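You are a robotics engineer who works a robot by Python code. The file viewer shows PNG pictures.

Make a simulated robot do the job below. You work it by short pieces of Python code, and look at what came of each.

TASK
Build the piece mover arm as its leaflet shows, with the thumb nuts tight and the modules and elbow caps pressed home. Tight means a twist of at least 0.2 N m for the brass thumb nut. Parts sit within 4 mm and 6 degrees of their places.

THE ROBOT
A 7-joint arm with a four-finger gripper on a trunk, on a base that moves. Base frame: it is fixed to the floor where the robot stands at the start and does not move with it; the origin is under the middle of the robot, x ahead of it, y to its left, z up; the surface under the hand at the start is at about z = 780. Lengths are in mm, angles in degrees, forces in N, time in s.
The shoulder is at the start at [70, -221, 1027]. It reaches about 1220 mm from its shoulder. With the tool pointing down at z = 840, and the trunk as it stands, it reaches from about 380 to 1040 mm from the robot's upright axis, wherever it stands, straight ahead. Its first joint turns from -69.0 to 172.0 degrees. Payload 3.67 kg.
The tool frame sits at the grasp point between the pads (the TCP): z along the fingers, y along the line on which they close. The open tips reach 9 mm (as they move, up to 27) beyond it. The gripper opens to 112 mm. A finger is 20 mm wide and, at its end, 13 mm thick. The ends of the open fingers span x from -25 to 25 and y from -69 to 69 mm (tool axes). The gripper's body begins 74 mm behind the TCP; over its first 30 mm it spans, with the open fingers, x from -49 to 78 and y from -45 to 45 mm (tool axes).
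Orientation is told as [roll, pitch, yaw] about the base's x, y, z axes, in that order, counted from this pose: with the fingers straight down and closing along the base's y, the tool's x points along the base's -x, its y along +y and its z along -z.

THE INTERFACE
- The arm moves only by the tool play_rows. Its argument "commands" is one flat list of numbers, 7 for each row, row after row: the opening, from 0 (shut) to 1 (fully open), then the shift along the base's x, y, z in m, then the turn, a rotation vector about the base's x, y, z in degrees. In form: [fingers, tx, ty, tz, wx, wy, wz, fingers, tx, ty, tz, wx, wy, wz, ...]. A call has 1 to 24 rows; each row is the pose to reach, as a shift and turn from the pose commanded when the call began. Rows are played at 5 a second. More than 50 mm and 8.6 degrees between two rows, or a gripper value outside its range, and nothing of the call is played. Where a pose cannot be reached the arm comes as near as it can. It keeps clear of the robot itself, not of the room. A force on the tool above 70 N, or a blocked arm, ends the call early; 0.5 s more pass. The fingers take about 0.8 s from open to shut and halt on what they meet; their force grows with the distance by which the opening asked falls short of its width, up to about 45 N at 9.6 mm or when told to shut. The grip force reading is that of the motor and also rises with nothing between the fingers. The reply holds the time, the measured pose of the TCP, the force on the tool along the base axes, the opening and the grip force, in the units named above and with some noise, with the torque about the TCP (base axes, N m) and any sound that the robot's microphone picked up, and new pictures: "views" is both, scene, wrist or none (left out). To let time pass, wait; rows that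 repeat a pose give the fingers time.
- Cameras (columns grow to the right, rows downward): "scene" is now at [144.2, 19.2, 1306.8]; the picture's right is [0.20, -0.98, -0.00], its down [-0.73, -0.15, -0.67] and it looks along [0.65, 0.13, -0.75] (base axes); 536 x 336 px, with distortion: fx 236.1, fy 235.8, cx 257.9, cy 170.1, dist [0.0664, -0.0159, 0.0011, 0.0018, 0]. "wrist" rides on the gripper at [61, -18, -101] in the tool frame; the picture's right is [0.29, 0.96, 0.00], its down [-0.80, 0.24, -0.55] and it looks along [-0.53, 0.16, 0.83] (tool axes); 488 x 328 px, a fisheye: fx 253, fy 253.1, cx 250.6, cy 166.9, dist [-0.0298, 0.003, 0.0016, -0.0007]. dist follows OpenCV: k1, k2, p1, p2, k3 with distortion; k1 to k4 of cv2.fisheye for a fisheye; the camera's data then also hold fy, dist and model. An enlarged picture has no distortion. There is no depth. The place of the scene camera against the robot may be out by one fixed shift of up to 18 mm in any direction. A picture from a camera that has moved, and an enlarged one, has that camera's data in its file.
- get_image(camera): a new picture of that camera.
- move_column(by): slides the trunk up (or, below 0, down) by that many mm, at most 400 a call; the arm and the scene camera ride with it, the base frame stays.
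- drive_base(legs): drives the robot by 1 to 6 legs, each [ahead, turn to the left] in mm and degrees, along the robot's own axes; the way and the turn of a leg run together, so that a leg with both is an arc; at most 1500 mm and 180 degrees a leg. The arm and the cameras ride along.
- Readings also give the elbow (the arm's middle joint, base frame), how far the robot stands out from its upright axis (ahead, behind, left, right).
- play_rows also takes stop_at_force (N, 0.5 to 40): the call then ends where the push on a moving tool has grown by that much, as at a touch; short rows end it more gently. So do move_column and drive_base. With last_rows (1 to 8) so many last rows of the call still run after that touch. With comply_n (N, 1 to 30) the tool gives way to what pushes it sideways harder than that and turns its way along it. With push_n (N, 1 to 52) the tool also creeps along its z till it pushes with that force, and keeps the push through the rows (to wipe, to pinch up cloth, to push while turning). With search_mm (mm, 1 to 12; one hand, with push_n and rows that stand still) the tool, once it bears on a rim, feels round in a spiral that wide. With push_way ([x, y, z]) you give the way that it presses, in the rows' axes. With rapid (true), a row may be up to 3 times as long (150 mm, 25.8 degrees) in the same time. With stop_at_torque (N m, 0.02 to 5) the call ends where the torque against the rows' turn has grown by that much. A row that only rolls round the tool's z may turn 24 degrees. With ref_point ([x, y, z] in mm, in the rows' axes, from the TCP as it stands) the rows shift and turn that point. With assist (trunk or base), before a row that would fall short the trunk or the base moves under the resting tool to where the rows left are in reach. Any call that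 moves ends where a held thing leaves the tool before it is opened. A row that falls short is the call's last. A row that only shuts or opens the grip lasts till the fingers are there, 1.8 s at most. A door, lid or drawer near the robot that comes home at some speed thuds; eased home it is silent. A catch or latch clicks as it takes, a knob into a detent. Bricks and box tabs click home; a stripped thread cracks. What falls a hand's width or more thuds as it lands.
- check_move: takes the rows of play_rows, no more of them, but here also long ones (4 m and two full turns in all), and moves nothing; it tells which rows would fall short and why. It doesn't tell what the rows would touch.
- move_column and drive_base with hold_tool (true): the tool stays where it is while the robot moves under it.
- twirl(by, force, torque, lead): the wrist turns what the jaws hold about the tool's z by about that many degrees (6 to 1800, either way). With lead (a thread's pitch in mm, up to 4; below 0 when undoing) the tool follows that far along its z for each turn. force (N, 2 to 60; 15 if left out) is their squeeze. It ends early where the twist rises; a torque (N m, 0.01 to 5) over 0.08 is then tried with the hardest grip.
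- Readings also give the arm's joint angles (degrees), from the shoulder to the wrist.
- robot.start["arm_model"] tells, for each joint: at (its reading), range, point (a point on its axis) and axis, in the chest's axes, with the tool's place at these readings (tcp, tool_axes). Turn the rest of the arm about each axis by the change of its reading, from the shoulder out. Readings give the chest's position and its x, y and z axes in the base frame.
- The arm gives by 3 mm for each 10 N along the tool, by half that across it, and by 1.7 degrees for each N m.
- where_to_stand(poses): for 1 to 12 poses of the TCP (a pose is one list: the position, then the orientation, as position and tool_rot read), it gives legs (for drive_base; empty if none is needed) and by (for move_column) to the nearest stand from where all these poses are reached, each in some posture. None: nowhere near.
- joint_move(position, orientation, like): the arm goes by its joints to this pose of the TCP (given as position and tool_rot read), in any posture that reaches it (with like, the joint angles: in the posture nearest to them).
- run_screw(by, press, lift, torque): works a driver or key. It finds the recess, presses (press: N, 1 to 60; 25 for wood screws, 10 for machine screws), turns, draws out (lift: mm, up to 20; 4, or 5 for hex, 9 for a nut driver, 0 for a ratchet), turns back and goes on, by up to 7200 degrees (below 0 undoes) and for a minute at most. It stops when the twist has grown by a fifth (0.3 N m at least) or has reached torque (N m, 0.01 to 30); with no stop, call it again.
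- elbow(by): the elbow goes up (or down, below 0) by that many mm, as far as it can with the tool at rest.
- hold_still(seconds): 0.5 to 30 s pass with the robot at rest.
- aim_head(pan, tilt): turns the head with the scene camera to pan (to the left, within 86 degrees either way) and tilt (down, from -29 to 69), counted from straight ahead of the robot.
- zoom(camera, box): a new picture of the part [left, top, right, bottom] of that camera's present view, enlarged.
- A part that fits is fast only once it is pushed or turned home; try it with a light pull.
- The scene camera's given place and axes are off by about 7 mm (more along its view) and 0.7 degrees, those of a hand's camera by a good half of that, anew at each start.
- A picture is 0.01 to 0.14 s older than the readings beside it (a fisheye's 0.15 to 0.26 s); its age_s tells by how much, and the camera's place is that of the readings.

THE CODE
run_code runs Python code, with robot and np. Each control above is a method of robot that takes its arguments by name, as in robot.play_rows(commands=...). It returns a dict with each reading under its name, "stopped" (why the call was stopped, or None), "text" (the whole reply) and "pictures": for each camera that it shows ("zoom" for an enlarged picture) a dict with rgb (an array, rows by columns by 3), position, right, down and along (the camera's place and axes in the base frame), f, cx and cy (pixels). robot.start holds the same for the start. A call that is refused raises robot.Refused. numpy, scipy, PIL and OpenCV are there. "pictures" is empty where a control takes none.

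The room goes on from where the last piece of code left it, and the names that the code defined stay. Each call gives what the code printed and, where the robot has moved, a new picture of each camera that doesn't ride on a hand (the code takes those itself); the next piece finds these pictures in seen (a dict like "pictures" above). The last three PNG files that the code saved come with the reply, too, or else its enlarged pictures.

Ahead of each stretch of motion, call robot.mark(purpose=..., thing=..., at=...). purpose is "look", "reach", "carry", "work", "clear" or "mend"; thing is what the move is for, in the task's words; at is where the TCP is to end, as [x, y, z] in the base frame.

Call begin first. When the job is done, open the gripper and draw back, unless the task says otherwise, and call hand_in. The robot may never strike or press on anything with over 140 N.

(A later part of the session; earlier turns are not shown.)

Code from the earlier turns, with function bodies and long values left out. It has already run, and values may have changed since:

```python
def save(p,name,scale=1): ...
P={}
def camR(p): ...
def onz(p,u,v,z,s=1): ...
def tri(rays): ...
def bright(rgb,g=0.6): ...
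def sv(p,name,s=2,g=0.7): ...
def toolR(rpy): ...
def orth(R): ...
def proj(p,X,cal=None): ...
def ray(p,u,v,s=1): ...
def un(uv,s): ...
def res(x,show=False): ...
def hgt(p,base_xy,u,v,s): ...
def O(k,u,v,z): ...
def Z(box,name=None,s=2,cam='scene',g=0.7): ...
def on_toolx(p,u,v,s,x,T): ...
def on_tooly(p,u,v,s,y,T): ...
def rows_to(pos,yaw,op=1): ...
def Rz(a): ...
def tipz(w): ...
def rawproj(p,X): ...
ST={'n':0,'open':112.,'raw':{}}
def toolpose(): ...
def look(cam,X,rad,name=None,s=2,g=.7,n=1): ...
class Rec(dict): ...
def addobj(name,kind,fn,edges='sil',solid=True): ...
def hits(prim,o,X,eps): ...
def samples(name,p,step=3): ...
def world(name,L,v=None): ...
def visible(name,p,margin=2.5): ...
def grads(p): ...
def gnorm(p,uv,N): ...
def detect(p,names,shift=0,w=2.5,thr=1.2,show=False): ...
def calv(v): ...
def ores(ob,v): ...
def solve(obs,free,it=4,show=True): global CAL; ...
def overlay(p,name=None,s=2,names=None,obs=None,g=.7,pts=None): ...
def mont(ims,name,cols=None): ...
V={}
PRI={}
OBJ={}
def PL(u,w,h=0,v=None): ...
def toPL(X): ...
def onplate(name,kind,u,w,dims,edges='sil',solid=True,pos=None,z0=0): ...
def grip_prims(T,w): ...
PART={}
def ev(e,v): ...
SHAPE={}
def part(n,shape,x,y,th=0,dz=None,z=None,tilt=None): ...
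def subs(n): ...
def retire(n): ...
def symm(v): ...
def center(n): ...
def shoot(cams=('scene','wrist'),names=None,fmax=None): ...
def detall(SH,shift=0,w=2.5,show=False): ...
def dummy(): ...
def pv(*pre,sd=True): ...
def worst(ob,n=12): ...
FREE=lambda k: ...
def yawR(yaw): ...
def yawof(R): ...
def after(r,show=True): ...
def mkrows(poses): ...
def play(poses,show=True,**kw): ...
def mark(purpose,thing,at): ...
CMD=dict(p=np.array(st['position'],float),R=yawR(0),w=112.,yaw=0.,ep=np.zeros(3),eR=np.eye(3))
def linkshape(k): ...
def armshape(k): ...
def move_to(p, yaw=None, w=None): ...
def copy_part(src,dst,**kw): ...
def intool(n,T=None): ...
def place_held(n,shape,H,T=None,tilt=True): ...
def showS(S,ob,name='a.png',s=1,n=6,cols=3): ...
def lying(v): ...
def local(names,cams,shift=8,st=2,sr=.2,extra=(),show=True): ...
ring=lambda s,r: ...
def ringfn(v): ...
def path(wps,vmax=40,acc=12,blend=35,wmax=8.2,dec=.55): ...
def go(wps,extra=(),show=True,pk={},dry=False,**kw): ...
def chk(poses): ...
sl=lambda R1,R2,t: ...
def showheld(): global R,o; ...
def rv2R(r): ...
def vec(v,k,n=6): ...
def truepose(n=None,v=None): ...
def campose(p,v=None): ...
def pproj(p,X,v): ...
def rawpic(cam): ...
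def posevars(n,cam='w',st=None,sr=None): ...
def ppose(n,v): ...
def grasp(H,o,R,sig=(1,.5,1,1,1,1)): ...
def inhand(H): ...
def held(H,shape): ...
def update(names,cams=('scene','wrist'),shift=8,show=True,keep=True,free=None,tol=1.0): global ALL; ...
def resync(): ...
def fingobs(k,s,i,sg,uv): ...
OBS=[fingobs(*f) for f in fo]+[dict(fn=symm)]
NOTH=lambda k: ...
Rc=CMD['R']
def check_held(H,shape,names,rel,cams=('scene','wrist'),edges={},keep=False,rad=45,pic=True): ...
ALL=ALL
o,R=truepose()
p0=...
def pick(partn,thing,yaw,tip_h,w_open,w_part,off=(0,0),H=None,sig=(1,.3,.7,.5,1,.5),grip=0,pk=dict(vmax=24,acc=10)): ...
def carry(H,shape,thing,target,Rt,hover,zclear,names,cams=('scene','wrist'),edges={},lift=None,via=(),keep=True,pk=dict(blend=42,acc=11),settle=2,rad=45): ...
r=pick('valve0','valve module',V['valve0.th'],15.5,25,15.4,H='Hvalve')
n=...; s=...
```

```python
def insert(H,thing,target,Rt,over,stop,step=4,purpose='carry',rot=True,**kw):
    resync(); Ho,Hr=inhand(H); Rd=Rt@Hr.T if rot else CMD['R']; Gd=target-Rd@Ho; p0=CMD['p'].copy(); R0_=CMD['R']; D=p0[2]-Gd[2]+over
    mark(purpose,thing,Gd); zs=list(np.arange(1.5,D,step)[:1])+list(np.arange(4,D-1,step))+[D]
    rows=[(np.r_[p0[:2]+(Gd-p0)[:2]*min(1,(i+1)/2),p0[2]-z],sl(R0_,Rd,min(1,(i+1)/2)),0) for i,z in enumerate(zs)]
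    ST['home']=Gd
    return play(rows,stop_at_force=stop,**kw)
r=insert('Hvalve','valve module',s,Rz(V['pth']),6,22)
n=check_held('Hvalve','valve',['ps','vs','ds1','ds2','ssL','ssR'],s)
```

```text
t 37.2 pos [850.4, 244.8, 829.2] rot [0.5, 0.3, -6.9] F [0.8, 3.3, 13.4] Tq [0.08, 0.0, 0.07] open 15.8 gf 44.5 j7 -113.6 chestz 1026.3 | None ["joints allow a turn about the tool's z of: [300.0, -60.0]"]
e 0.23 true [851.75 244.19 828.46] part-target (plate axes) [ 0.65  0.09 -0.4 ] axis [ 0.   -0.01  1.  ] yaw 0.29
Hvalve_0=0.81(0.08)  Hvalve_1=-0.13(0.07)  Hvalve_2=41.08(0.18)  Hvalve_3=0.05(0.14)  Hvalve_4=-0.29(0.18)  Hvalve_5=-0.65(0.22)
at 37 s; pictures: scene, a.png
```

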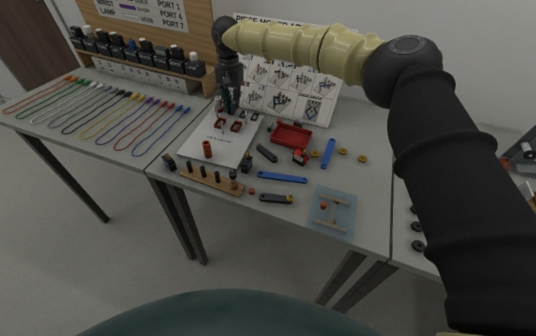

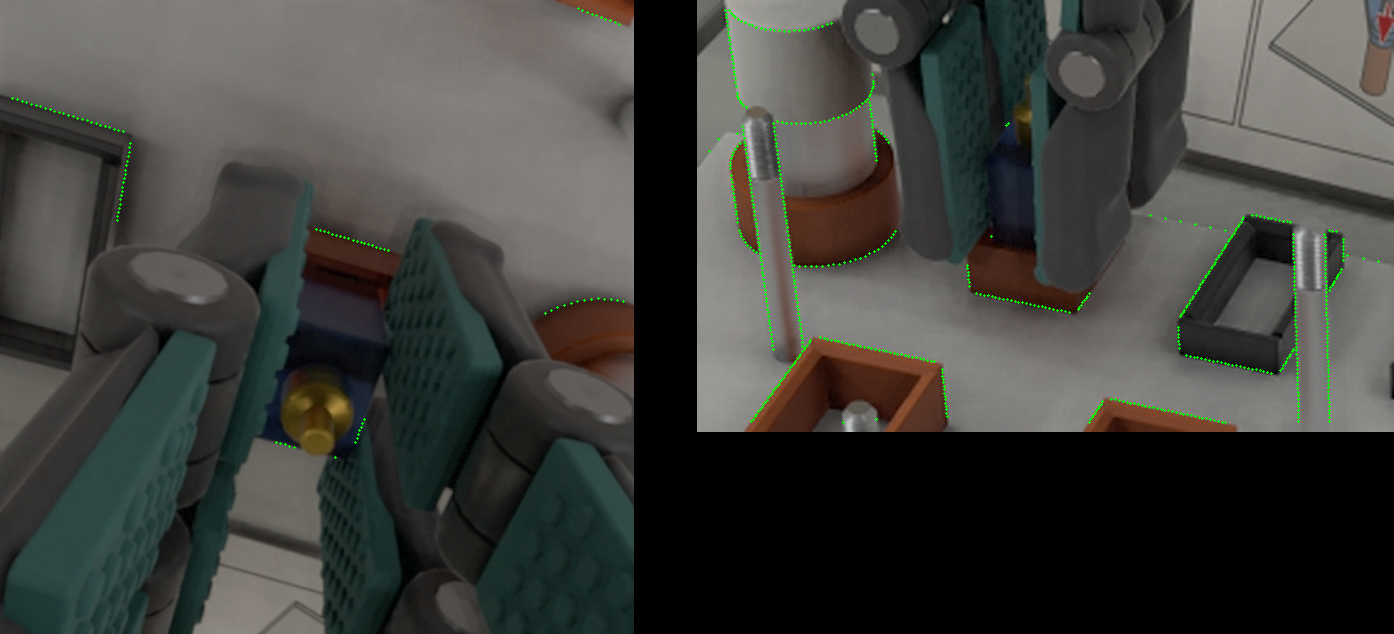

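```python
def release_rows(w,up):
    p0=CMD['p'].copy(); R=CMD['R']; return [(p0+[0,0,up*.8],R,0),(p0+[0,0,up],R,w),(p0+[0,0,up],R,w)]
def release_go(thing,w,up,nxt,wps,pk=dict(blend=42),settle=1):
    mark('clear',thing,CMD['p']+[0,0,up]); r=play(release_rows(w,up)[:2],show=False)
    for k in list(PART):
        if PART[k].get('held'): retire(k)
    if r['stopped']: print(r['text']); return r
    mark('reach',nxt,wps[-1][0]); return go(wps,extra=[None]*settle,pk=pk)
def fixed(n,shape,X,th):
    part(n,shape,X[0],X[1],th,z=X[2]); PRI[n+'.z']=(X[2],1.); PRI[n+'.x']=(X[0],1.); PRI[n+'.y']=(X[1],1.)
fixed('valveF','valve',s,V['pth'])
V.update({'tray.L':88,'tray.W':119,'tray.H':25})
SHAPE['tray']=[('b','box',(0,0,0),('tray.L','tray.W','tray.H'),'sil')]; part('tray0','tray',752,15,-14.5)
o,R=ppose('d10',V); tgt=o+R@[5,0,0]+[0,0,27+15+26]; print(tgt)
p0=CMD['p'].copy()
r=release_go('valve module',23,6,'driver module',[(p0+[0,0,85],None,23),(np.r_[tgt[:2],905],V['d10.th'],21),(tgt,V['d10.th'],20)])
a=look('scene',[770,30,790],70);b=look('wrist',[790,70,795],65)
mont([overlay(b,None,1.5),overlay(a,None,1.5)],'a.png')
```

```text
[801.82  92.33 846.39]
t 41.3 pos [802.2, 91.8, 845.7] rot [0.5, 0.0, -4.0] F [-0.6, -0.2, -0.4] Tq [0.04, -0.02, -0.01] open 20.9 gf 0.1 j7 -111.0 chestz 1025.3 | None ["joints allow a turn about the tool's z of: [310.0, -60.0]"]
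   rows 14 at [801.58  91.6  845.89] err [-0.24 -0.73 -0.49] [0.34 0.04 0.29] chest [-0.4, 0.3, 1025.3]
at 41 s; pictures: scene, a.png
```

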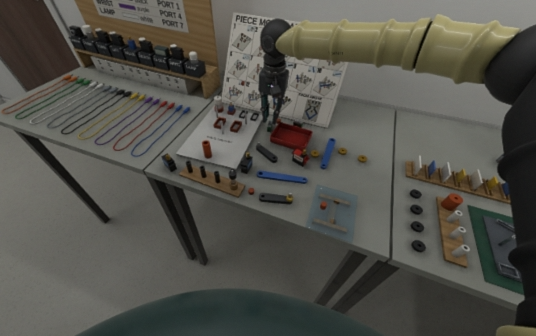

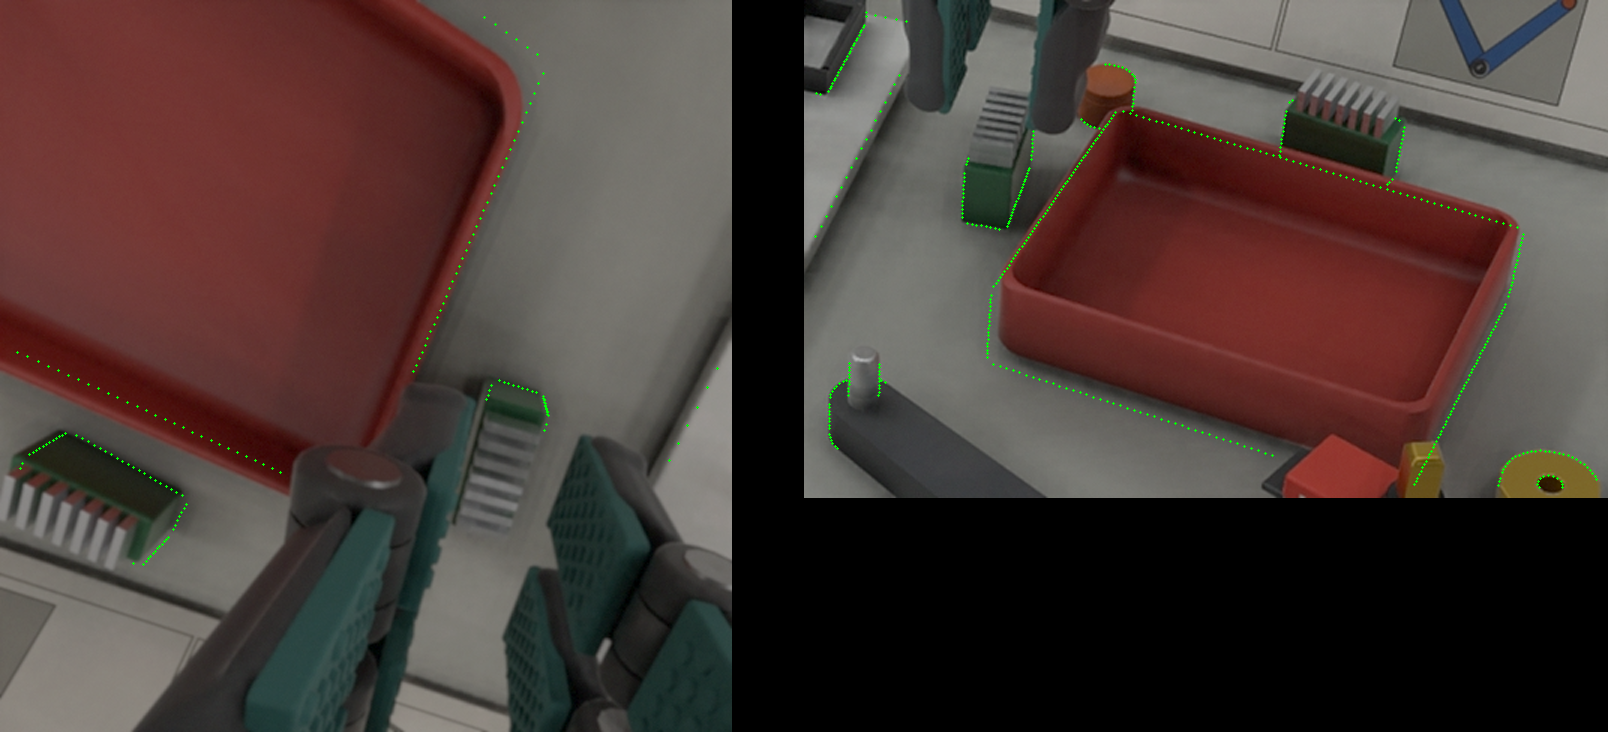

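```python
V['tray0.x']+=4; V['tray0.y']-=1
SHAPE['tray']=[('b','box',(0,0,0),('tray.L','tray.W','tray.H'),'top')]; part('tray0','tray',V['tray0.x'],V['tray0.y'],-14.5)
_seg_m={'tray0:b':8}
OBJ['tray0:b']['edges']='sil nobot'
a=look('scene',[760,15,790],65);b=look('wrist',[780,30,795],85); c=look('wrist',[760,60,795],55)
posevars(ST['n'],'w');posevars(ST['n'],'s')
S,ob=update(['d10','d20','c10','aP0','ds1','ds2','valveF','vs','ssR','stR','pumpF','n10','plate'])
def trayobs(w):
    ob=sum([detect(q,['tray0:b'],0,w) for q in(a,b,c)],[])
    for o_ in ob:
        L=o_['L']; k=(np.minimum(abs(L[:,0]),abs(L[:,1]))<.8)&(L[:,2]>.99)
        for f in('L','N','q','sig'): o_[f]=o_[f][k]
    return [o_ for o_ in ob if len(o_['q'])]
for w in(7,5,3,2):
    tob=trayobs(w); solve(tob,lambda k:k.startswith('tray'),5)
pv('tray','d10','d20','drv','c10','valveF'); print(toPL(ppose('valveF',V)[0]))
def rel(n,X): o,R=ppose(n,V); return R.T@(np.array(X)-o)
ot,Rt=ppose('tray0',V)
print('tray left edge in driver1 frame',[rel('d10',ot+Rt@[x,V['tray.W']/2,0]) for x in(0,20,38)])
print('tray far edge in driver2 frame',[rel('d20',ot+Rt@[V['tray.L']/2,y,0]) for y in(-30,0,30)])
mont([overlay(b,None,1.5,obs=tob),overlay(a,None,1.5,obs=tob)],'a.png')
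```

```text
mean|e| 0.25 [('d10:b', 's'), ('d20:b', 's'), ('c10:b', 's'), ('aP0:e1', 's'), ('ds1', 's'), ('ds2', 's'), ('valveF:b', 's'), ('vs', 's'), ('ssR', 's'), ('stR', 's'), ('pumpF:m', 's'), ('n10:b', 's'), ('plate', 's'), ('plate', 's'), ('plate', 's'), ('plate', 's'), ('d10:b', 'w'), ('d20:b', 'w'), ('ds1', 'w'), ('valveF:b', 'w'), ('vs', 'w'), ('ssR', 'w'), ('stR', 'w'), ('pumpF:m', 'w'), ('plate', 'w'), ('plate', 'w')]
wp18_0=0.39(0.39)  wp18_1=0.60(0.37)  wp18_2=-0.78(0.35)  wp18_3=0.08(0.04)  wp18_4=-0.02(0.05)  wp18_5=0.05(0.04)  sp18_0=0.27(0.44)  sp18_1=-0.03(0.48)  sp18_2=0.19(0.47)  sp18_3=-0.01(0.02)  sp18_4=0.02(0.02)  sp18_5=0.00(0.02)
[('0.64', 'pumpF:h', 'wrist', 18, 85), ('0.61', 'n10:b', 'scene', 18, 52), ('0.60', 'aP0:p', 'scene', 18, 13), ('0.42', 'd20:b', 'wrist', 18, 92), ('0.36', 'pumpF:m', 'wrist', 18, 17)]
true [801.97  92.2  845.12] cmd [801.82  92.33 846.39]
fit: mean |e| 0.39 px over 274
fit: mean |e| 0.19 px over 275
fit: mean |e| 0.20 px over 275
fit: mean |e| 0.20 px over 275
drv.L=31.36(0.07)  drv.W=13.05(0.10)  drv.H=19.62(0.17)  d10.x=796.63(0.40)  d10.y=92.69(0.37)  d10.th=-3.99(0.24)  d20.x=828.31(0.44)  d20.y=-2.11(0.41)  d20.th=71.58(0.32)  c10.x=840.62(0.44)  c10.y=67.38(0.39)  tray0.x=756.84(0.05)  tray0.y=14.99(0.07)  tray0.th=-13.80(0.06)  valveF.x=850.27(0.46)  valveF.y=244.23(0.45)  valveF.th=-6.30(0.55)  valveF.z=787.81(0.45)  tray.L=89.31(0.11)  tray.W=119.28(0.15)  tray.H=24.50(0.12)
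[116.36  17.44   0.37]
tray left edge in driver1 frame [array([-24.13, -21.51,   0.  ]), array([ -4.42, -24.91,   0.  ]), array([ 13.32, -27.98,   0.  ])]
tray far edge in driver2 frame [array([-32.66,  26.29,   0.  ]), array([-2.76, 28.71,  0.  ]), array([27.15, 31.12,  0.  ])]
at 41 s; pictures: a.png
```

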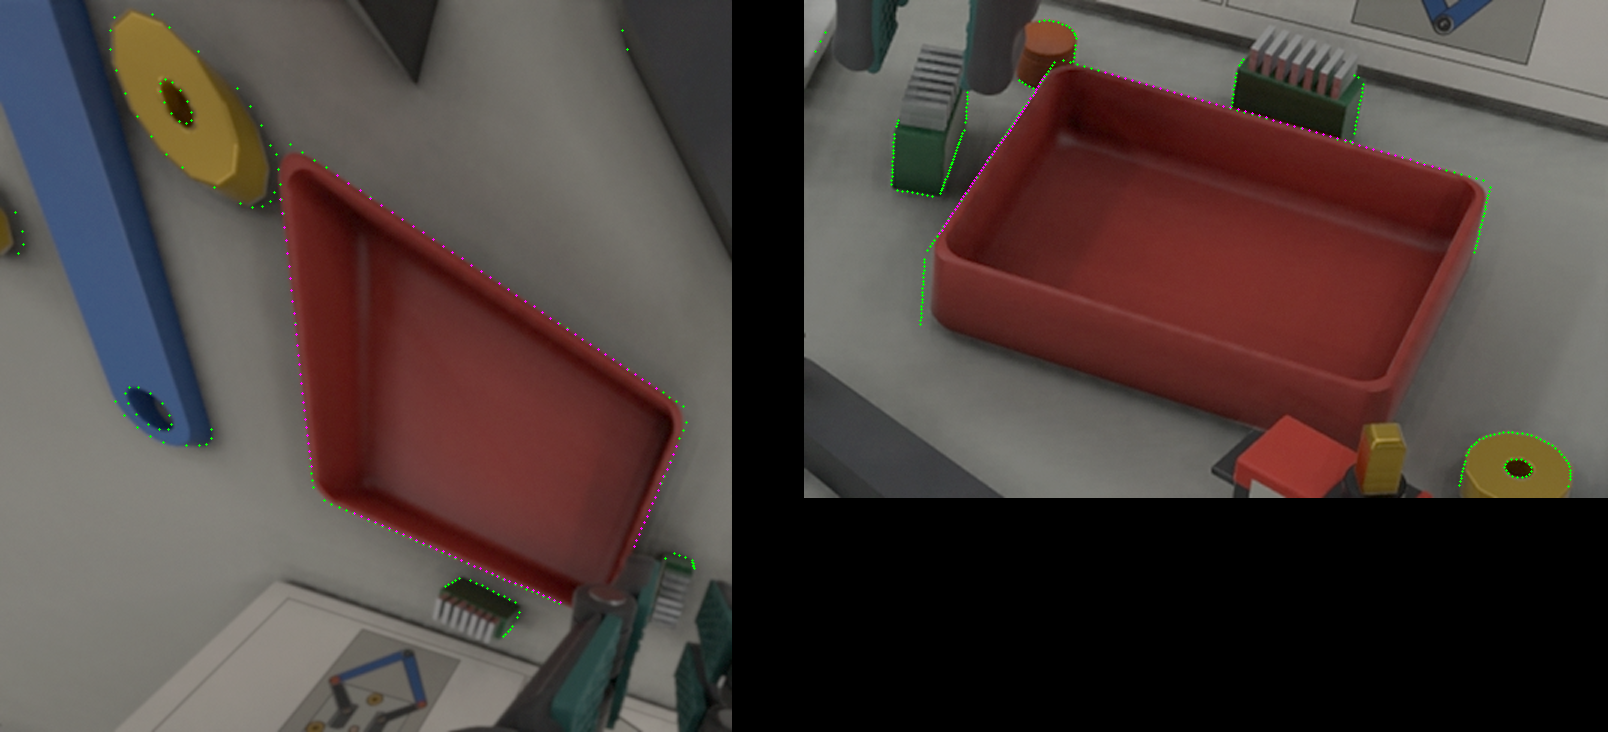

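```python
ALL+=tob
r=pick('d10','driver module',V['d10.th'],11,18,13,off=(4.5,0.4),H='Hd1',pk=dict(vmax=16,acc=8))
if abs(r['opening']-13)<2:
    V['Hd1_1']=0; PRI['Hd1_1']=(0,.3)
    s=PL(V['ds1.u'],V['ds1.v'])
    n=carry('Hd1','drv','driver module',s,Rz(V['pth']),16,868,['ps','pumpF','vs','valveF','ds1','ds2','ssL','ssR','stL','stR','stF','post','d20','c10'],pk=dict(blend=28,acc=10))
```

```text
t 43.1 pos [800.1, 92.9, 815.1] rot [0.1, 0.0, -4.1] F [-0.2, 2.0, -0.3] Tq [0.0, 0.01, -0.01] open 14.4 gf 44.6 j7 -110.5 chestz 1025.3 | None ["joints allow a turn about the tool's z of: [310.0, -60.0]"]
   rows 6 at [801.22  93.46 815.83] err [0.08 0.68 0.32] [-0.02  0.02 -0.17] chest [-0.3, 0.3, 1025.3]
t 46.0 pos [849.7, 195.1, 841.6] rot [-0.4, 0.1, -6.6] F [0.4, 0.4, 0.7] Tq [-0.01, 0.02, 0.01] open 14.4 gf 44.7 j7 -113.2 chestz 1025.3 | None ['mean force: [-0.15, 0.12, -0.25]', "joints allow a turn about the tool's z of: [300.0, -60.0]"]
   rows 13 at [849.79 195.45 841.42] err [ 0.22 -3.16  0.92] [-0.47  0.05 -0.06] chest [-0.4, 0.3, 1025.3]
e 0.30 true [849.37 196.17 841.6 ] part-target (plate axes) [-0.42 -2.74 17.74] axis [0.01 0.   1.  ] yaw -0.09
Hd1_0=5.00(0.13)  Hd1_1=-0.02(0.12)  Hd1_2=36.42(0.39)  Hd1_3=-0.09(0.47)  Hd1_4=0.50(0.94)  Hd1_5=0.10(0.30)
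at 46 s; pictures: scene, a.png
```

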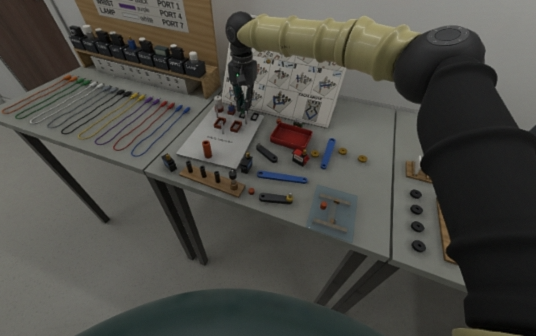

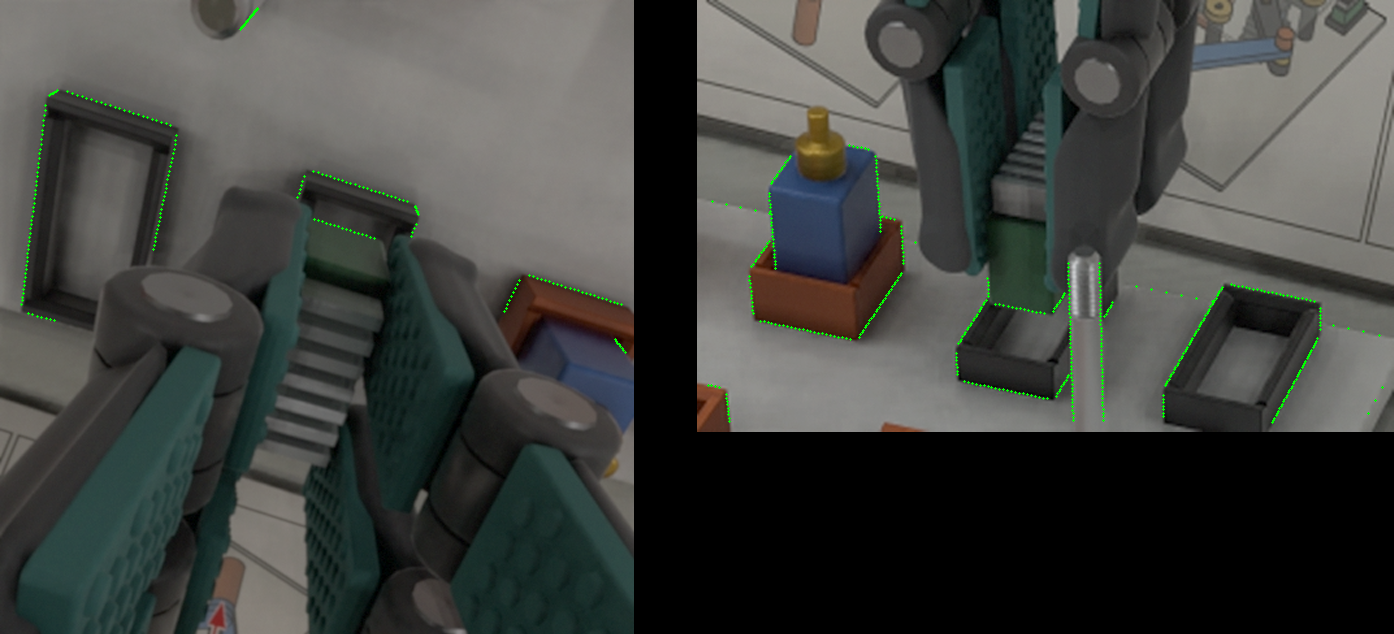

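```python
def approach(H,thing,target,Rt,height,gain=1.,rot=True):
    resync(); Ho,Hr=inhand(H); Rd=Rt@Hr.T if rot else CMD['R']; Gd=target-Rd@Ho; p0=CMD['p'].copy(); mark('carry',thing,Gd)
    return go([(np.r_[p0[:2]+gain*(Gd-p0)[:2],Gd[2]+height],Rd,0)],pk=dict(vmax=8,acc=5))
r=approach('Hd1','driver module',s,Rz(V['pth']),9.5,.7)
n=check_held('Hd1','drv',['ps','vs','valveF','ds1','ds2','ssL','ssR'],s,pic=False); dummy()
```

```text
t 47.1 pos [850.2, 198.7, 832.4] rot [-0.2, -0.4, -6.5] F [-0.1, -0.6, -0.1] Tq [-0.01, 0.0, 0.01] open 14.4 gf 44.5 j7 -112.9 chestz 1025.3 | None ["joints allow a turn about the tool's z of: [300.0, -60.0]"]
   rows 3 at [849.48 199.09 834.24] err [-0.17  1.17  0.84] [-0.15  0.09 -0.12] chest [-0.4, 0.4, 1025.3]
e 0.23 true [850.67 198.53 833.16] part-target (plate axes) [ 0.9  -0.02  9.15] axis [-0. -0.  1.] yaw -0.05
Hd1_0=4.95(0.05)  Hd1_1=0.12(0.08)  Hd1_2=36.54(0.18)  Hd1_3=-0.31(0.22)  Hd1_4=0.31(0.37)  Hd1_5=0.07(0.25)
at 47 s; pictures: scene, z.png
```

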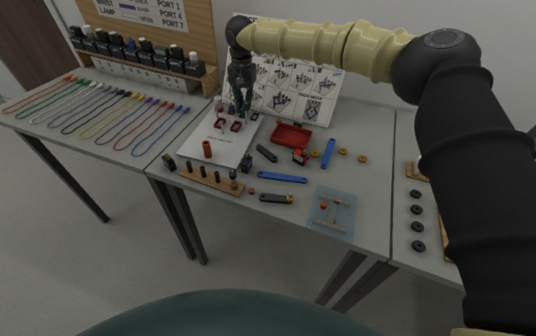

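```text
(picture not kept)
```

```python
r=insert('Hd1','driver module',s,Rz(V['pth']),9,28,step=3,purpose='work')
n=check_held('Hd1','drv',['ps','vs','valveF','ds1','ds2','ssL','ssR'],s)
```

```text
t 48.9 pos [849.6, 199.2, 824.8] rot [0.1, -0.6, -6.7] F [3.6, -0.4, 19.1] Tq [-0.01, 0.11, 0.04] open 14.4 gf 45.4 j7 -112.7 chestz 1024.3 | None ["joints allow a turn about the tool's z of: [300.0, -60.0]", 'heard: snap']
e 0.21 true [849.7  198.77 823.92] part-target (plate axes) [-0.04  0.12  0.02] axis [-0. -0.  1.] yaw -0.16
Hd1_0=5.00(0.06)  Hd1_1=-0.02(0.10)  Hd1_2=36.42(0.29)  Hd1_3=-0.09(0.47)  Hd1_4=0.50(0.93)  Hd1_5=0.10(0.30)
at 49 s; pictures: scene, a.png
```

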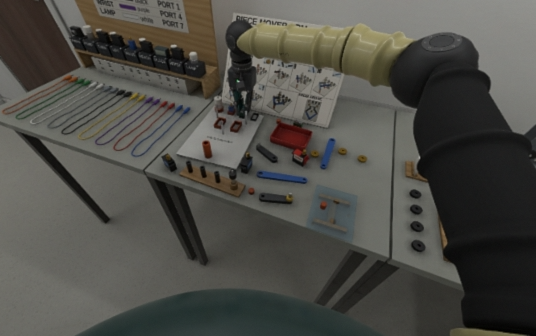

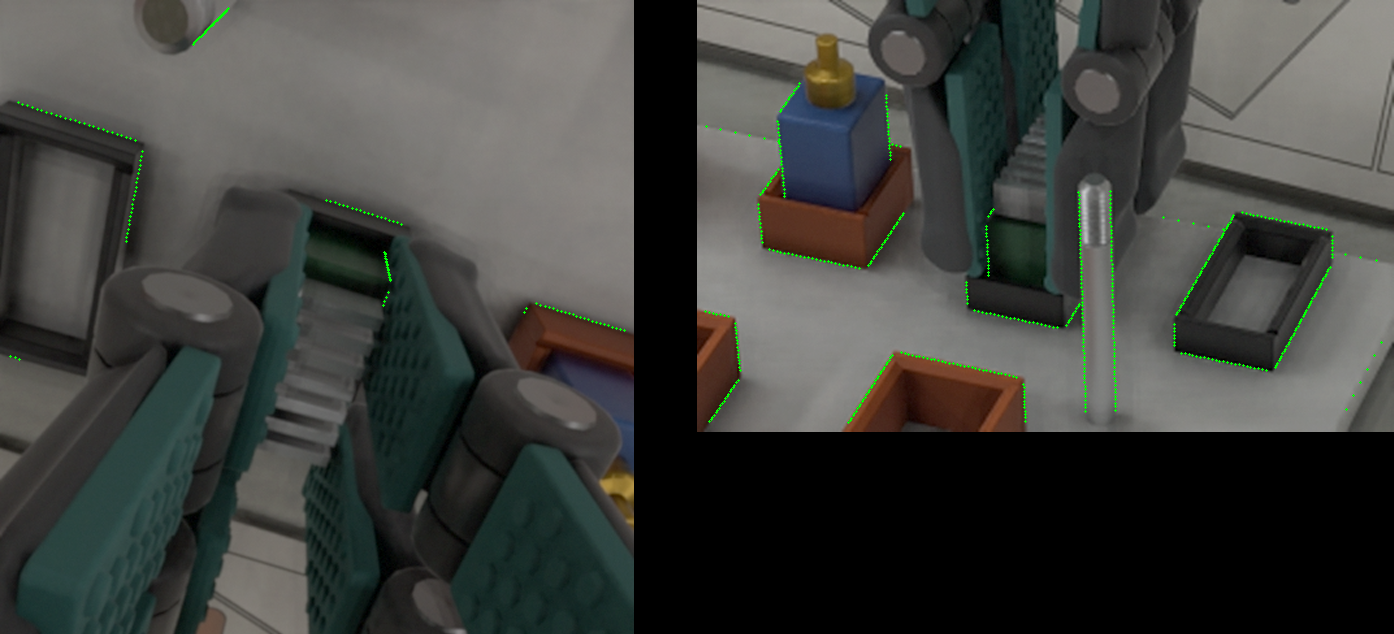

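```python
fixed('d1F','drv',s,V['pth'])
la,lb=onz(P['baseTop'],512,100,V['zt'],3),onz(P['mid'],1445,380,V['zt'],3); print(la,lb,rel('d20',la),rel('d20',lb))
o,R=ppose('d20',V); tgt=o+[0,0,27+14+26]; y2=V['d20.th']-180
p0=CMD['p'].copy()
r=release_go('driver module',21,8.5,'driver module',[(p0+[0,0,70],None,21),(np.r_[tgt[:2],885],y2+1,21),(tgt,y2,21)],pk=dict(blend=[30,22]))
S,ob=update(['d20','c10','ds2','d1F','valveF','vs','ssR','n10','n20','l20','aP0']); pv('d20','drv','d1F'); print(toPL(ppose('d1F',V)[0]))
a=look('scene',o+[0,0,15],45);b=look('wrist',o+[0,0,15],50)
mont([overlay(b,None,1.3),overlay(a,None,1.3)],'a.png')
```

```text
[921.52 307.22 778.3 ] [ 842.64 -106.07  778.3 ] [323.05   8.94   0.  ] [-94.09 -46.13   0.  ]
t 54.4 pos [826.7, -1.2, 845.8] rot [0.3, -0.1, -108.1] F [1.1, 0.0, -0.1] Tq [0.0, 0.0, 0.03] open 21.3 gf 0.1 j7 -15.0 chestz 1025.0 | None ["joints allow a turn about the tool's z of: [210.0, -160.0]"]
   rows 22 at [827.39  -0.05 845.45] err [-1.04  2.2   0.15] [-0.27 -0.12  0.17] chest [1.0, -0.3, 1025.0]
mean|e| 0.29 [('d20:b', 's'), ('c10:b', 's'), ('ds2', 's'), ('d1F:b', 's'), ('valveF:b', 's'), ('vs', 's'), ('ssR', 's'), ('n10:b', 's'), ('n20:b', 's'), ('l20:e1', 's'), ('aP0:e1', 's'), ('d20:b', 'w'), ('c10:b', 'w'), ('n10:b', 'w')]
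wp24_0=0.29(0.38)  wp24_1=-1.36(0.37)  wp24_2=1.40(0.35)  wp24_3=0.04(0.07)  wp24_4=-0.08(0.07)  wp24_5=0.10(0.04)  sp24_0=0.06(0.41)  sp24_1=-0.19(0.44)  sp24_2=-0.01(0.45)  sp24_3=-0.00(0.02)  sp24_4=0.00(0.03)  sp24_5=-0.00(0.02)
[('0.63', 'n10:b', 'scene', 24, 51), ('0.62', 'c10:b', 'wrist', 24, 46), ('0.59', 'd20:b', 'wrist', 24, 68), ('0.51', 'l20:h2', 'scene', 24, 8), ('0.51', 'n10:b', 'wrist', 24, 28)]
true [827.68  -1.41 846.85] cmd [828.43  -2.25 845.3 ]
drv.L=31.43(0.07)  drv.W=13.06(0.06)  drv.H=19.46(0.14)  d20.x=828.45(0.37)  d20.y=-2.07(0.35)  d20.th=71.78(0.22)  d1F.x=844.87(0.84)  d1F.y=199.34(0.41)  d1F.th=-7.12(0.62)  d1F.z=787.19(0.68)
[116.03 -27.77  -0.12]
at 54 s; pictures: scene, a.png
```

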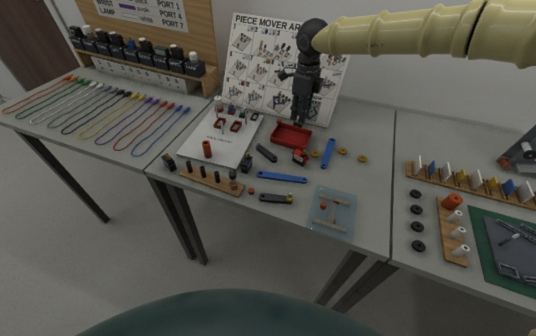

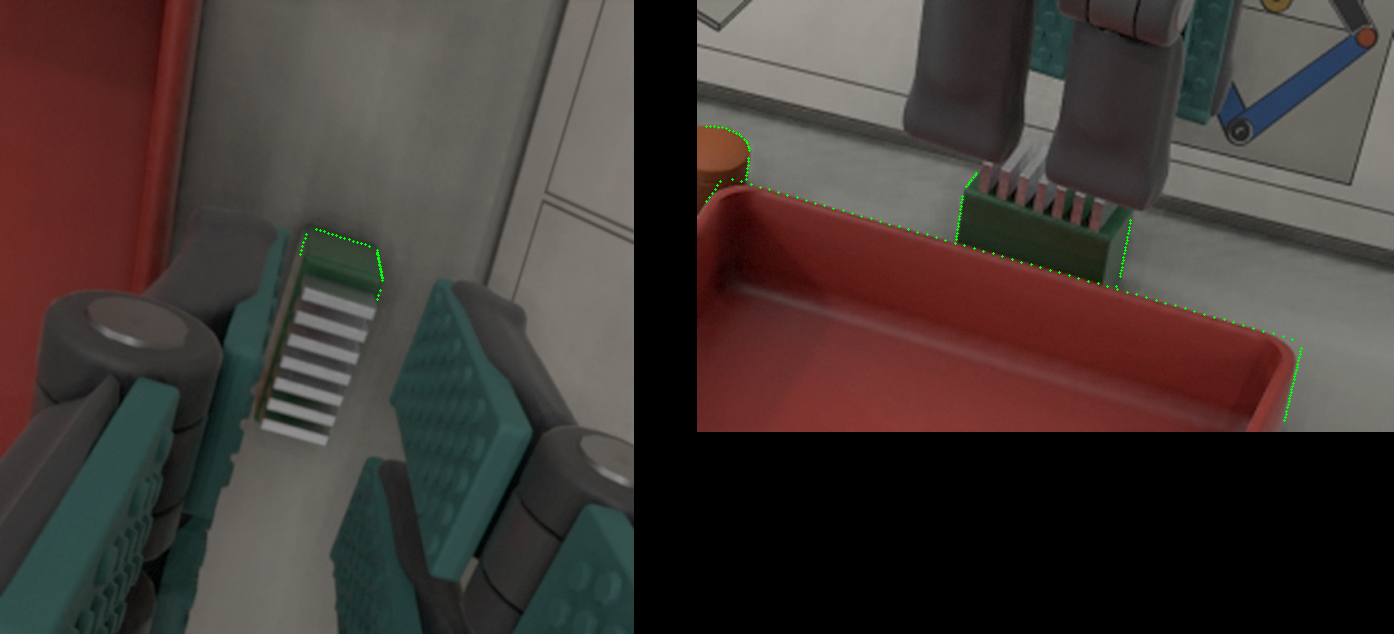

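```python
r=pick('d20','driver module',V['d20.th']-180,11,20,14,H='Hd2',pk=dict(vmax=16,acc=8))
if abs(r['opening']-14)<2:
    s=PL(V['ds2.u'],V['ds2.v'])
    n=carry('Hd2','drv','driver module',s,Rz(V['pth']+180),13,880,['ps','vs','valveF','d1F','ds1','ds2','ssL','ssR','stR','stF','post','c10'],pk=dict(blend=[30,24],acc=11),settle=1)
```

```text
t 56.1 pos [829.2, -2.4, 814.4] rot [0.0, 0.3, -108.7] F [-0.6, -0.2, 1.0] Tq [-0.03, -0.02, 0.0] open 13.9 gf 44.8 j7 -14.4 chestz 1025.0 | None ["joints allow a turn about the tool's z of: [210.0, -160.0]"]
   rows 6 at [829.63  -2.21 813.44] err [ 1.18 -0.15 -1.94] [ 0.19 -0.08 -0.46] chest [0.8, -0.4, 1025.0]
t 60.7 pos [841.6, 157.4, 835.3] rot [0.1, -0.2, -7.2] F [-0.5, 0.0, 0.6] Tq [0.02, 0.02, 0.04] open 13.9 gf 45.3 j7 -111.4 chestz 1025.0 | None ["joints allow a turn about the tool's z of: [310.0, -60.0]"]
   rows 22 at [840.93 156.85 835.53] err [ 0.77  1.39 -1.92] [ 0.11 -0.13 -0.63] chest [0.9, -0.3, 1025.0]
e 0.23 true [840.72 157.47 836.36] part-target (plate axes) [ 0.51  2.1  11.94] axis [-0.  0.  1.] yaw 179.55
Hd2_0=-0.13(0.26)  Hd2_1=0.00(0.30)  Hd2_2=37.12(0.68)  Hd2_3=0.06(0.49)  Hd2_4=0.01(1.00)  Hd2_5=-0.18(0.34)
at 61 s; pictures: scene, a.png
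```

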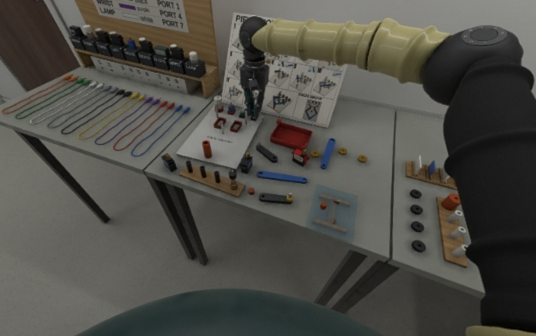

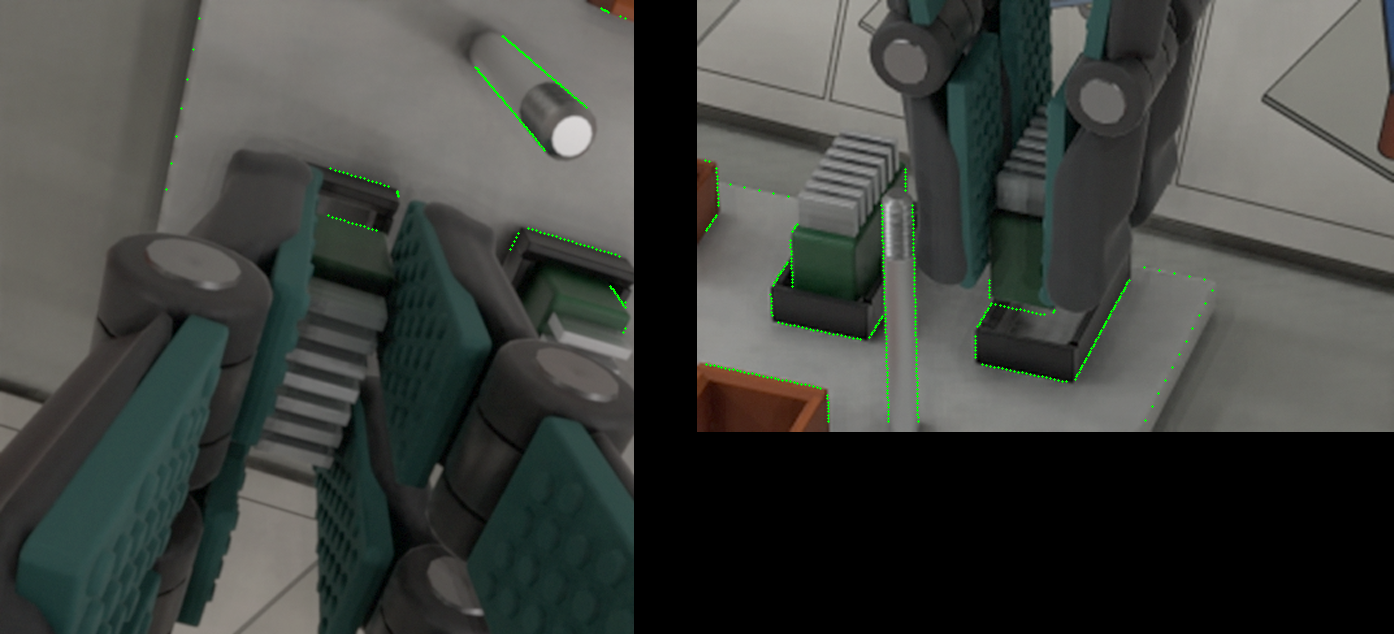

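```python
def update(names,cams=('scene','wrist'),shift=8,show=True,keep=True,free=None,tol=1.0,hshift=12):
    global ALL
    n=ST['n']; truepose(); posevars(n,'w'); posevars(n,'s'); S=shoot(cams,names); fr=free or FREE
    here=lambda k:k.startswith('wp%d_'%n) or k.startswith('sp%d_'%n)
    St=[x for x in S if '@' not in x[1][0]]; Sh=[x for x in S if '@' in x[1][0]]
    ob=detall(St,shift,3.5); solve(ob,here,4,show=False)
    for i in range(4):
        ob=detall(St,[3,0,0,0][i],[3.5,3,2,2][i])+sum([detect(q,ks,[hshift if q['cam']=='wrist' else 5,0,0,0][i],[5,5,3,2][i]) for q,ks in Sh],[])
        ob=[o for o in ob if i<3 or np.abs(ores(o,V)*o['sig']).mean()<tol]; solve(OBS+ALL+ob,fr,3 if i<3 else 4,show=False)
    if keep: ALL=ALL+ob
    if show:
        print('mean|e| %.2f'%np.mean(np.concatenate([np.abs(ores(o,V)*o['sig']) for o in ob])),'views s/w',sum(q['cam']=='scene' for q,ks in S),[ks[0] for q,ks in S if q['cam']=='wrist'],'true',truepose()[0],'cmd',CMD['p']); worst(ob,3)
    return S,ob
ALL=[o_ for o_ in ALL if not o_['name'].startswith('Hd2')]
V['Hd2_2']=35.7; PRI['Hd2_2']=(35.7,1)
n=check_held('Hd2','drv',['ps','vs','valveF','d1F','ds1','ds2','ssL','ssR'],s)
```

```text
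e 0.25 true [840.73 157.49 836.38] part-target (plate axes) [ 0.09  2.12 13.28] axis [-0.  0.  1.] yaw 179.53
Hd2_0=0.30(0.31)  Hd2_1=-0.00(0.30)  Hd2_2=35.79(0.95)  Hd2_3=0.05(0.49)  Hd2_4=-0.03(1.00)  Hd2_5=-0.16(0.35)
at 61 s; pictures: a.png
```

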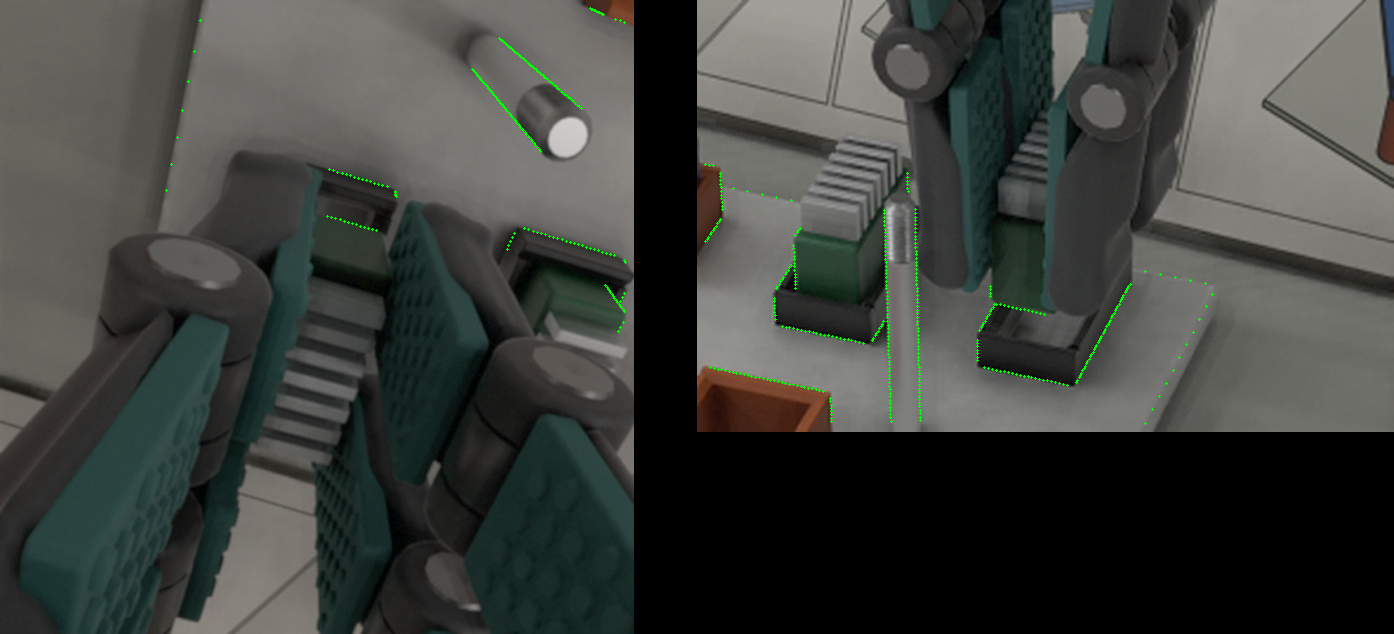

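```python
r=insert('Hd2','driver module',s,Rz(V['pth']+180),9,28,step=3,purpose='work')
n=check_held('Hd2','drv',['ps','vs','valveF','d1F','ds1','ds2','ssL','ssR'],s,pic=False); dummy()
```

```text
t 63.1 pos [840.7, 153.2, 830.8] rot [0.2, -0.1, -6.7] F [0.4, 1.6, 4.1] Tq [0.03, 0.01, 0.01] open 13.9 gf 45.0 j7 -111.8 chestz 1024.7 | stopped in row 8: the force on the tool changed by as much as was asked; the commanded pose now lies on the row's line, as far along as the tool got ["joints allow a turn about the tool's z of: [310.0, -60.0]", "stopped in row 8: the force on the tool changed by as much as was asked; the commanded pose now lies on the row's line, as far along as the tool got"]
e 0.24 true [841.86 153.45 830.17] part-target (plate axes) [ 1.74 -1.49  7.21] axis [-0.01 -0.01  1.  ] yaw 179.78
Hd2_0=0.30(0.26)  Hd2_1=0.20(0.17)  Hd2_2=35.66(0.84)  Hd2_3=-0.43(0.22)  Hd2_4=-0.50(0.38)  Hd2_5=0.07(0.45)
at 63 s; pictures: scene, z.png
```

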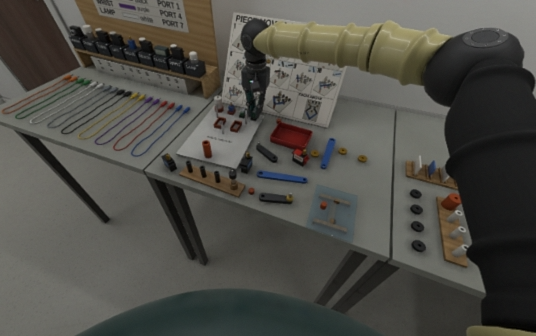

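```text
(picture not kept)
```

```python
def nudge(H,thing,target,dz,gain=1.,purpose='carry'):
    o,R=truepose(); Ho,Hr=inhand(H); d=target-(o+R@Ho); p0=CMD['p'].copy(); mark(purpose,thing,o+d)
    return play([(p0+np.r_[gain*d[:2]*t,dz*t],CMD['R'],0) for t in(.5,1)])
r=nudge('Hd2','driver module',s,0.3,purpose='mend')
n=check_held('Hd2','drv',['ps','vs','valveF','d1F','ds1','ds2','ssL','ssR'],s,pic=False); dummy()
```

```text
t 63.7 pos [839.4, 155.5, 831.2] rot [0.1, -0.2, -6.7] F [2.8, 0.0, 1.8] Tq [-0.03, -0.05, 0.01] open 13.9 gf 44.9 j7 -111.5 chestz 1024.9 | None ["joints allow a turn about the tool's z of: [310.0, -60.0]"]
e 0.24 true [840.39 155.25 829.78] part-target (plate axes) [0.1  0.25 6.87] axis [-0.02 -0.01  1.  ] yaw 179.87
Hd2_0=0.27(0.26)  Hd2_1=0.26(0.17)  Hd2_2=35.61(0.84)  Hd2_3=-0.61(0.23)  Hd2_4=-0.63(0.40)  Hd2_5=0.08(0.42)
at 64 s; pictures: scene, z.png
```

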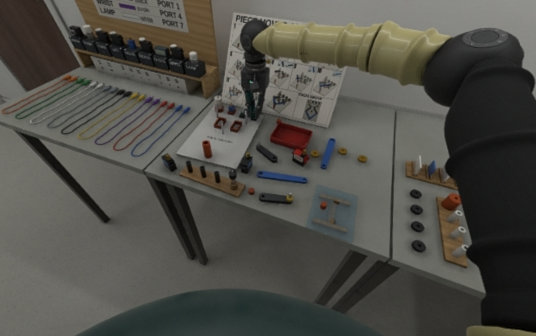

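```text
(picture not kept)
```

```python
r=insert('Hd2','driver module',s,Rz(V['pth']+180),9,28,step=3,purpose='work')
n=check_held('Hd2','drv',['ps','vs','valveF','d1F','ds1','ds2','ssL','ssR'],s,pic=False); dummy()
```

```text
t 65.2 pos [839.7, 155.3, 823.5] rot [-0.2, 0.1, -6.4] F [5.8, 1.3, 22.9] Tq [0.14, -0.27, -0.01] open 13.9 gf 45.3 j7 -112.1 chestz 1026.3 | None ["joints allow a turn about the tool's z of: [310.0, -60.0]", 'heard: snap']
e 0.25 true [840.66 155.69 823.03] part-target (plate axes) [0.15 0.34 0.11] axis [-0.01 -0.    1.  ] yaw 180.13
Hd2_0=0.27(0.26)  Hd2_1=0.26(0.17)  Hd2_2=35.61(0.84)  Hd2_3=-0.61(0.23)  Hd2_4=-0.63(0.40)  Hd2_5=0.08(0.42)
at 65 s; pictures: scene, z.png
```

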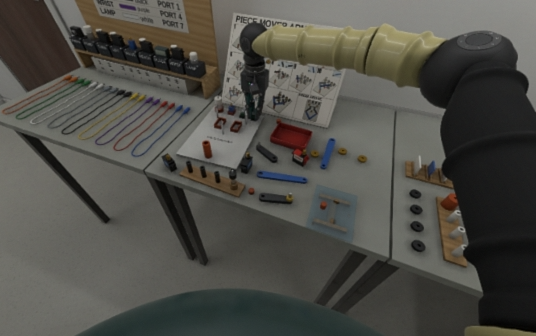

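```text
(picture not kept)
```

```python
fixed('d2F','drv',s,V['pth'])
pv('st','sp','rack','zt','zp','post',sd=False) if False else print({k:round(V[k],2) for k in('stL.u','stL.v','stR.u','stR.v','stF.u','stF.v','stud.D','sp.D','sp.H','sp.d','rack','zt','zp','post.u','post.H','ssL.u','ssL.v')})
o,R=ppose('sp30',V); tgt=o+[0,0,V['sp.H']+14+26.5]; ysp=-10
p0=CMD['p'].copy()
r=release_go('driver module',21,9,'spacer',[(p0+[0,0,90],None,21),(np.r_[tgt[:2],900],ysp,20),(tgt,ysp,20)],pk=dict(blend=[36,26]))
S,ob=update(['sp30','sp20','sp10','stem0','post','sB0','sA0','c20','aY0','l10','d2F','d1F','ds2','ssR','ssL','stF','plate']); pv('sp3','sp.','rack','stem','d2F'); print(toPL(ppose('d2F',V)[0]))
a=look('scene',o+[0,0,25],45);b=look('wrist',o+[0,0,25],50)
mont([overlay(b,None,1.3),overlay(a,None,1.3)],'a.png')
```

```text
{'stL.u': np.float64(72.45), 'stL.v': np.float64(55.02), 'stR.u': np.float64(72.44), 'stR.v': np.float64(-54.85), 'stF.u': np.float64(-5.87), 'stF.v': np.float64(-0.02), 'stud.D': np.float64(5.83), 'sp.D': np.float64(13.63), 'sp.H': np.float64(37.41), 'sp.d': np.float64(7.08), 'rack': np.float64(8.07), 'zt': np.float64(778.22), 'zp': np.float64(787.28), 'post.u': np.float64(-117.39), 'post.H': np.float64(54.05), 'ssL.u': np.float64(38.43), 'ssL.v': np.float64(30.07)}
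t 70.1 pos [523.7, 194.0, 862.1] rot [-0.2, 0.3, -9.5] F [-0.3, 0.0, -0.7] Tq [0.0, 0.0, -0.01] open 21.4 gf 0.1 j7 -72.2 chestz 1024.5 | None ["joints allow a turn about the tool's z of: [280.0, -100.0]"]
   rows 18 at [522.88 193.96 862.05] err [-3.67 -1.01 -2.15] [-0.16  0.26  0.49] chest [-0.4, -0.5, 1024.5]
mean|e| 0.25 views s/w 17 ['sp30:b', 'sp10:b', 'stem0:h', 'sA0:b', 'c20:b', 'aY0:e1', 'l10:e1'] true [523.27 194.44 861.53] cmd [526.55 194.98 864.2 ]
[('0.62', 'sp30:b', 'wrist', 31, 121), ('0.60', 'sA0:b', 'wrist', 31, 134), ('0.43', 'sp30:h', 'wrist', 31, 31)]
sp.D=13.59(0.03)  sp.H=37.53(0.09)  sp.d=7.00(0.03)  rack=7.96(0.10)  stem.D=19.57(0.06)  stem.z=44.84(0.14)  stem.H=14.40(0.12)  sp30.x=526.44(0.39)  sp30.y=194.88(0.35)  stem0.x=515.32(0.40)  stem0.y=146.08(0.35)  d2F.x=840.31(0.85)  d2F.y=155.38(0.34)  d2F.th=-7.86(0.43)  d2F.z=787.49(0.69)  sp31_0=-0.09(0.34)  sp31_1=-0.66(0.37)  sp31_2=-0.56(0.37)  sp31_3=0.04(0.02)  sp31_4=-0.04(0.02)  sp31_5=0.07(0.01)
[116.59 -71.86   0.24]
at 70 s; pictures: scene, a.png
```

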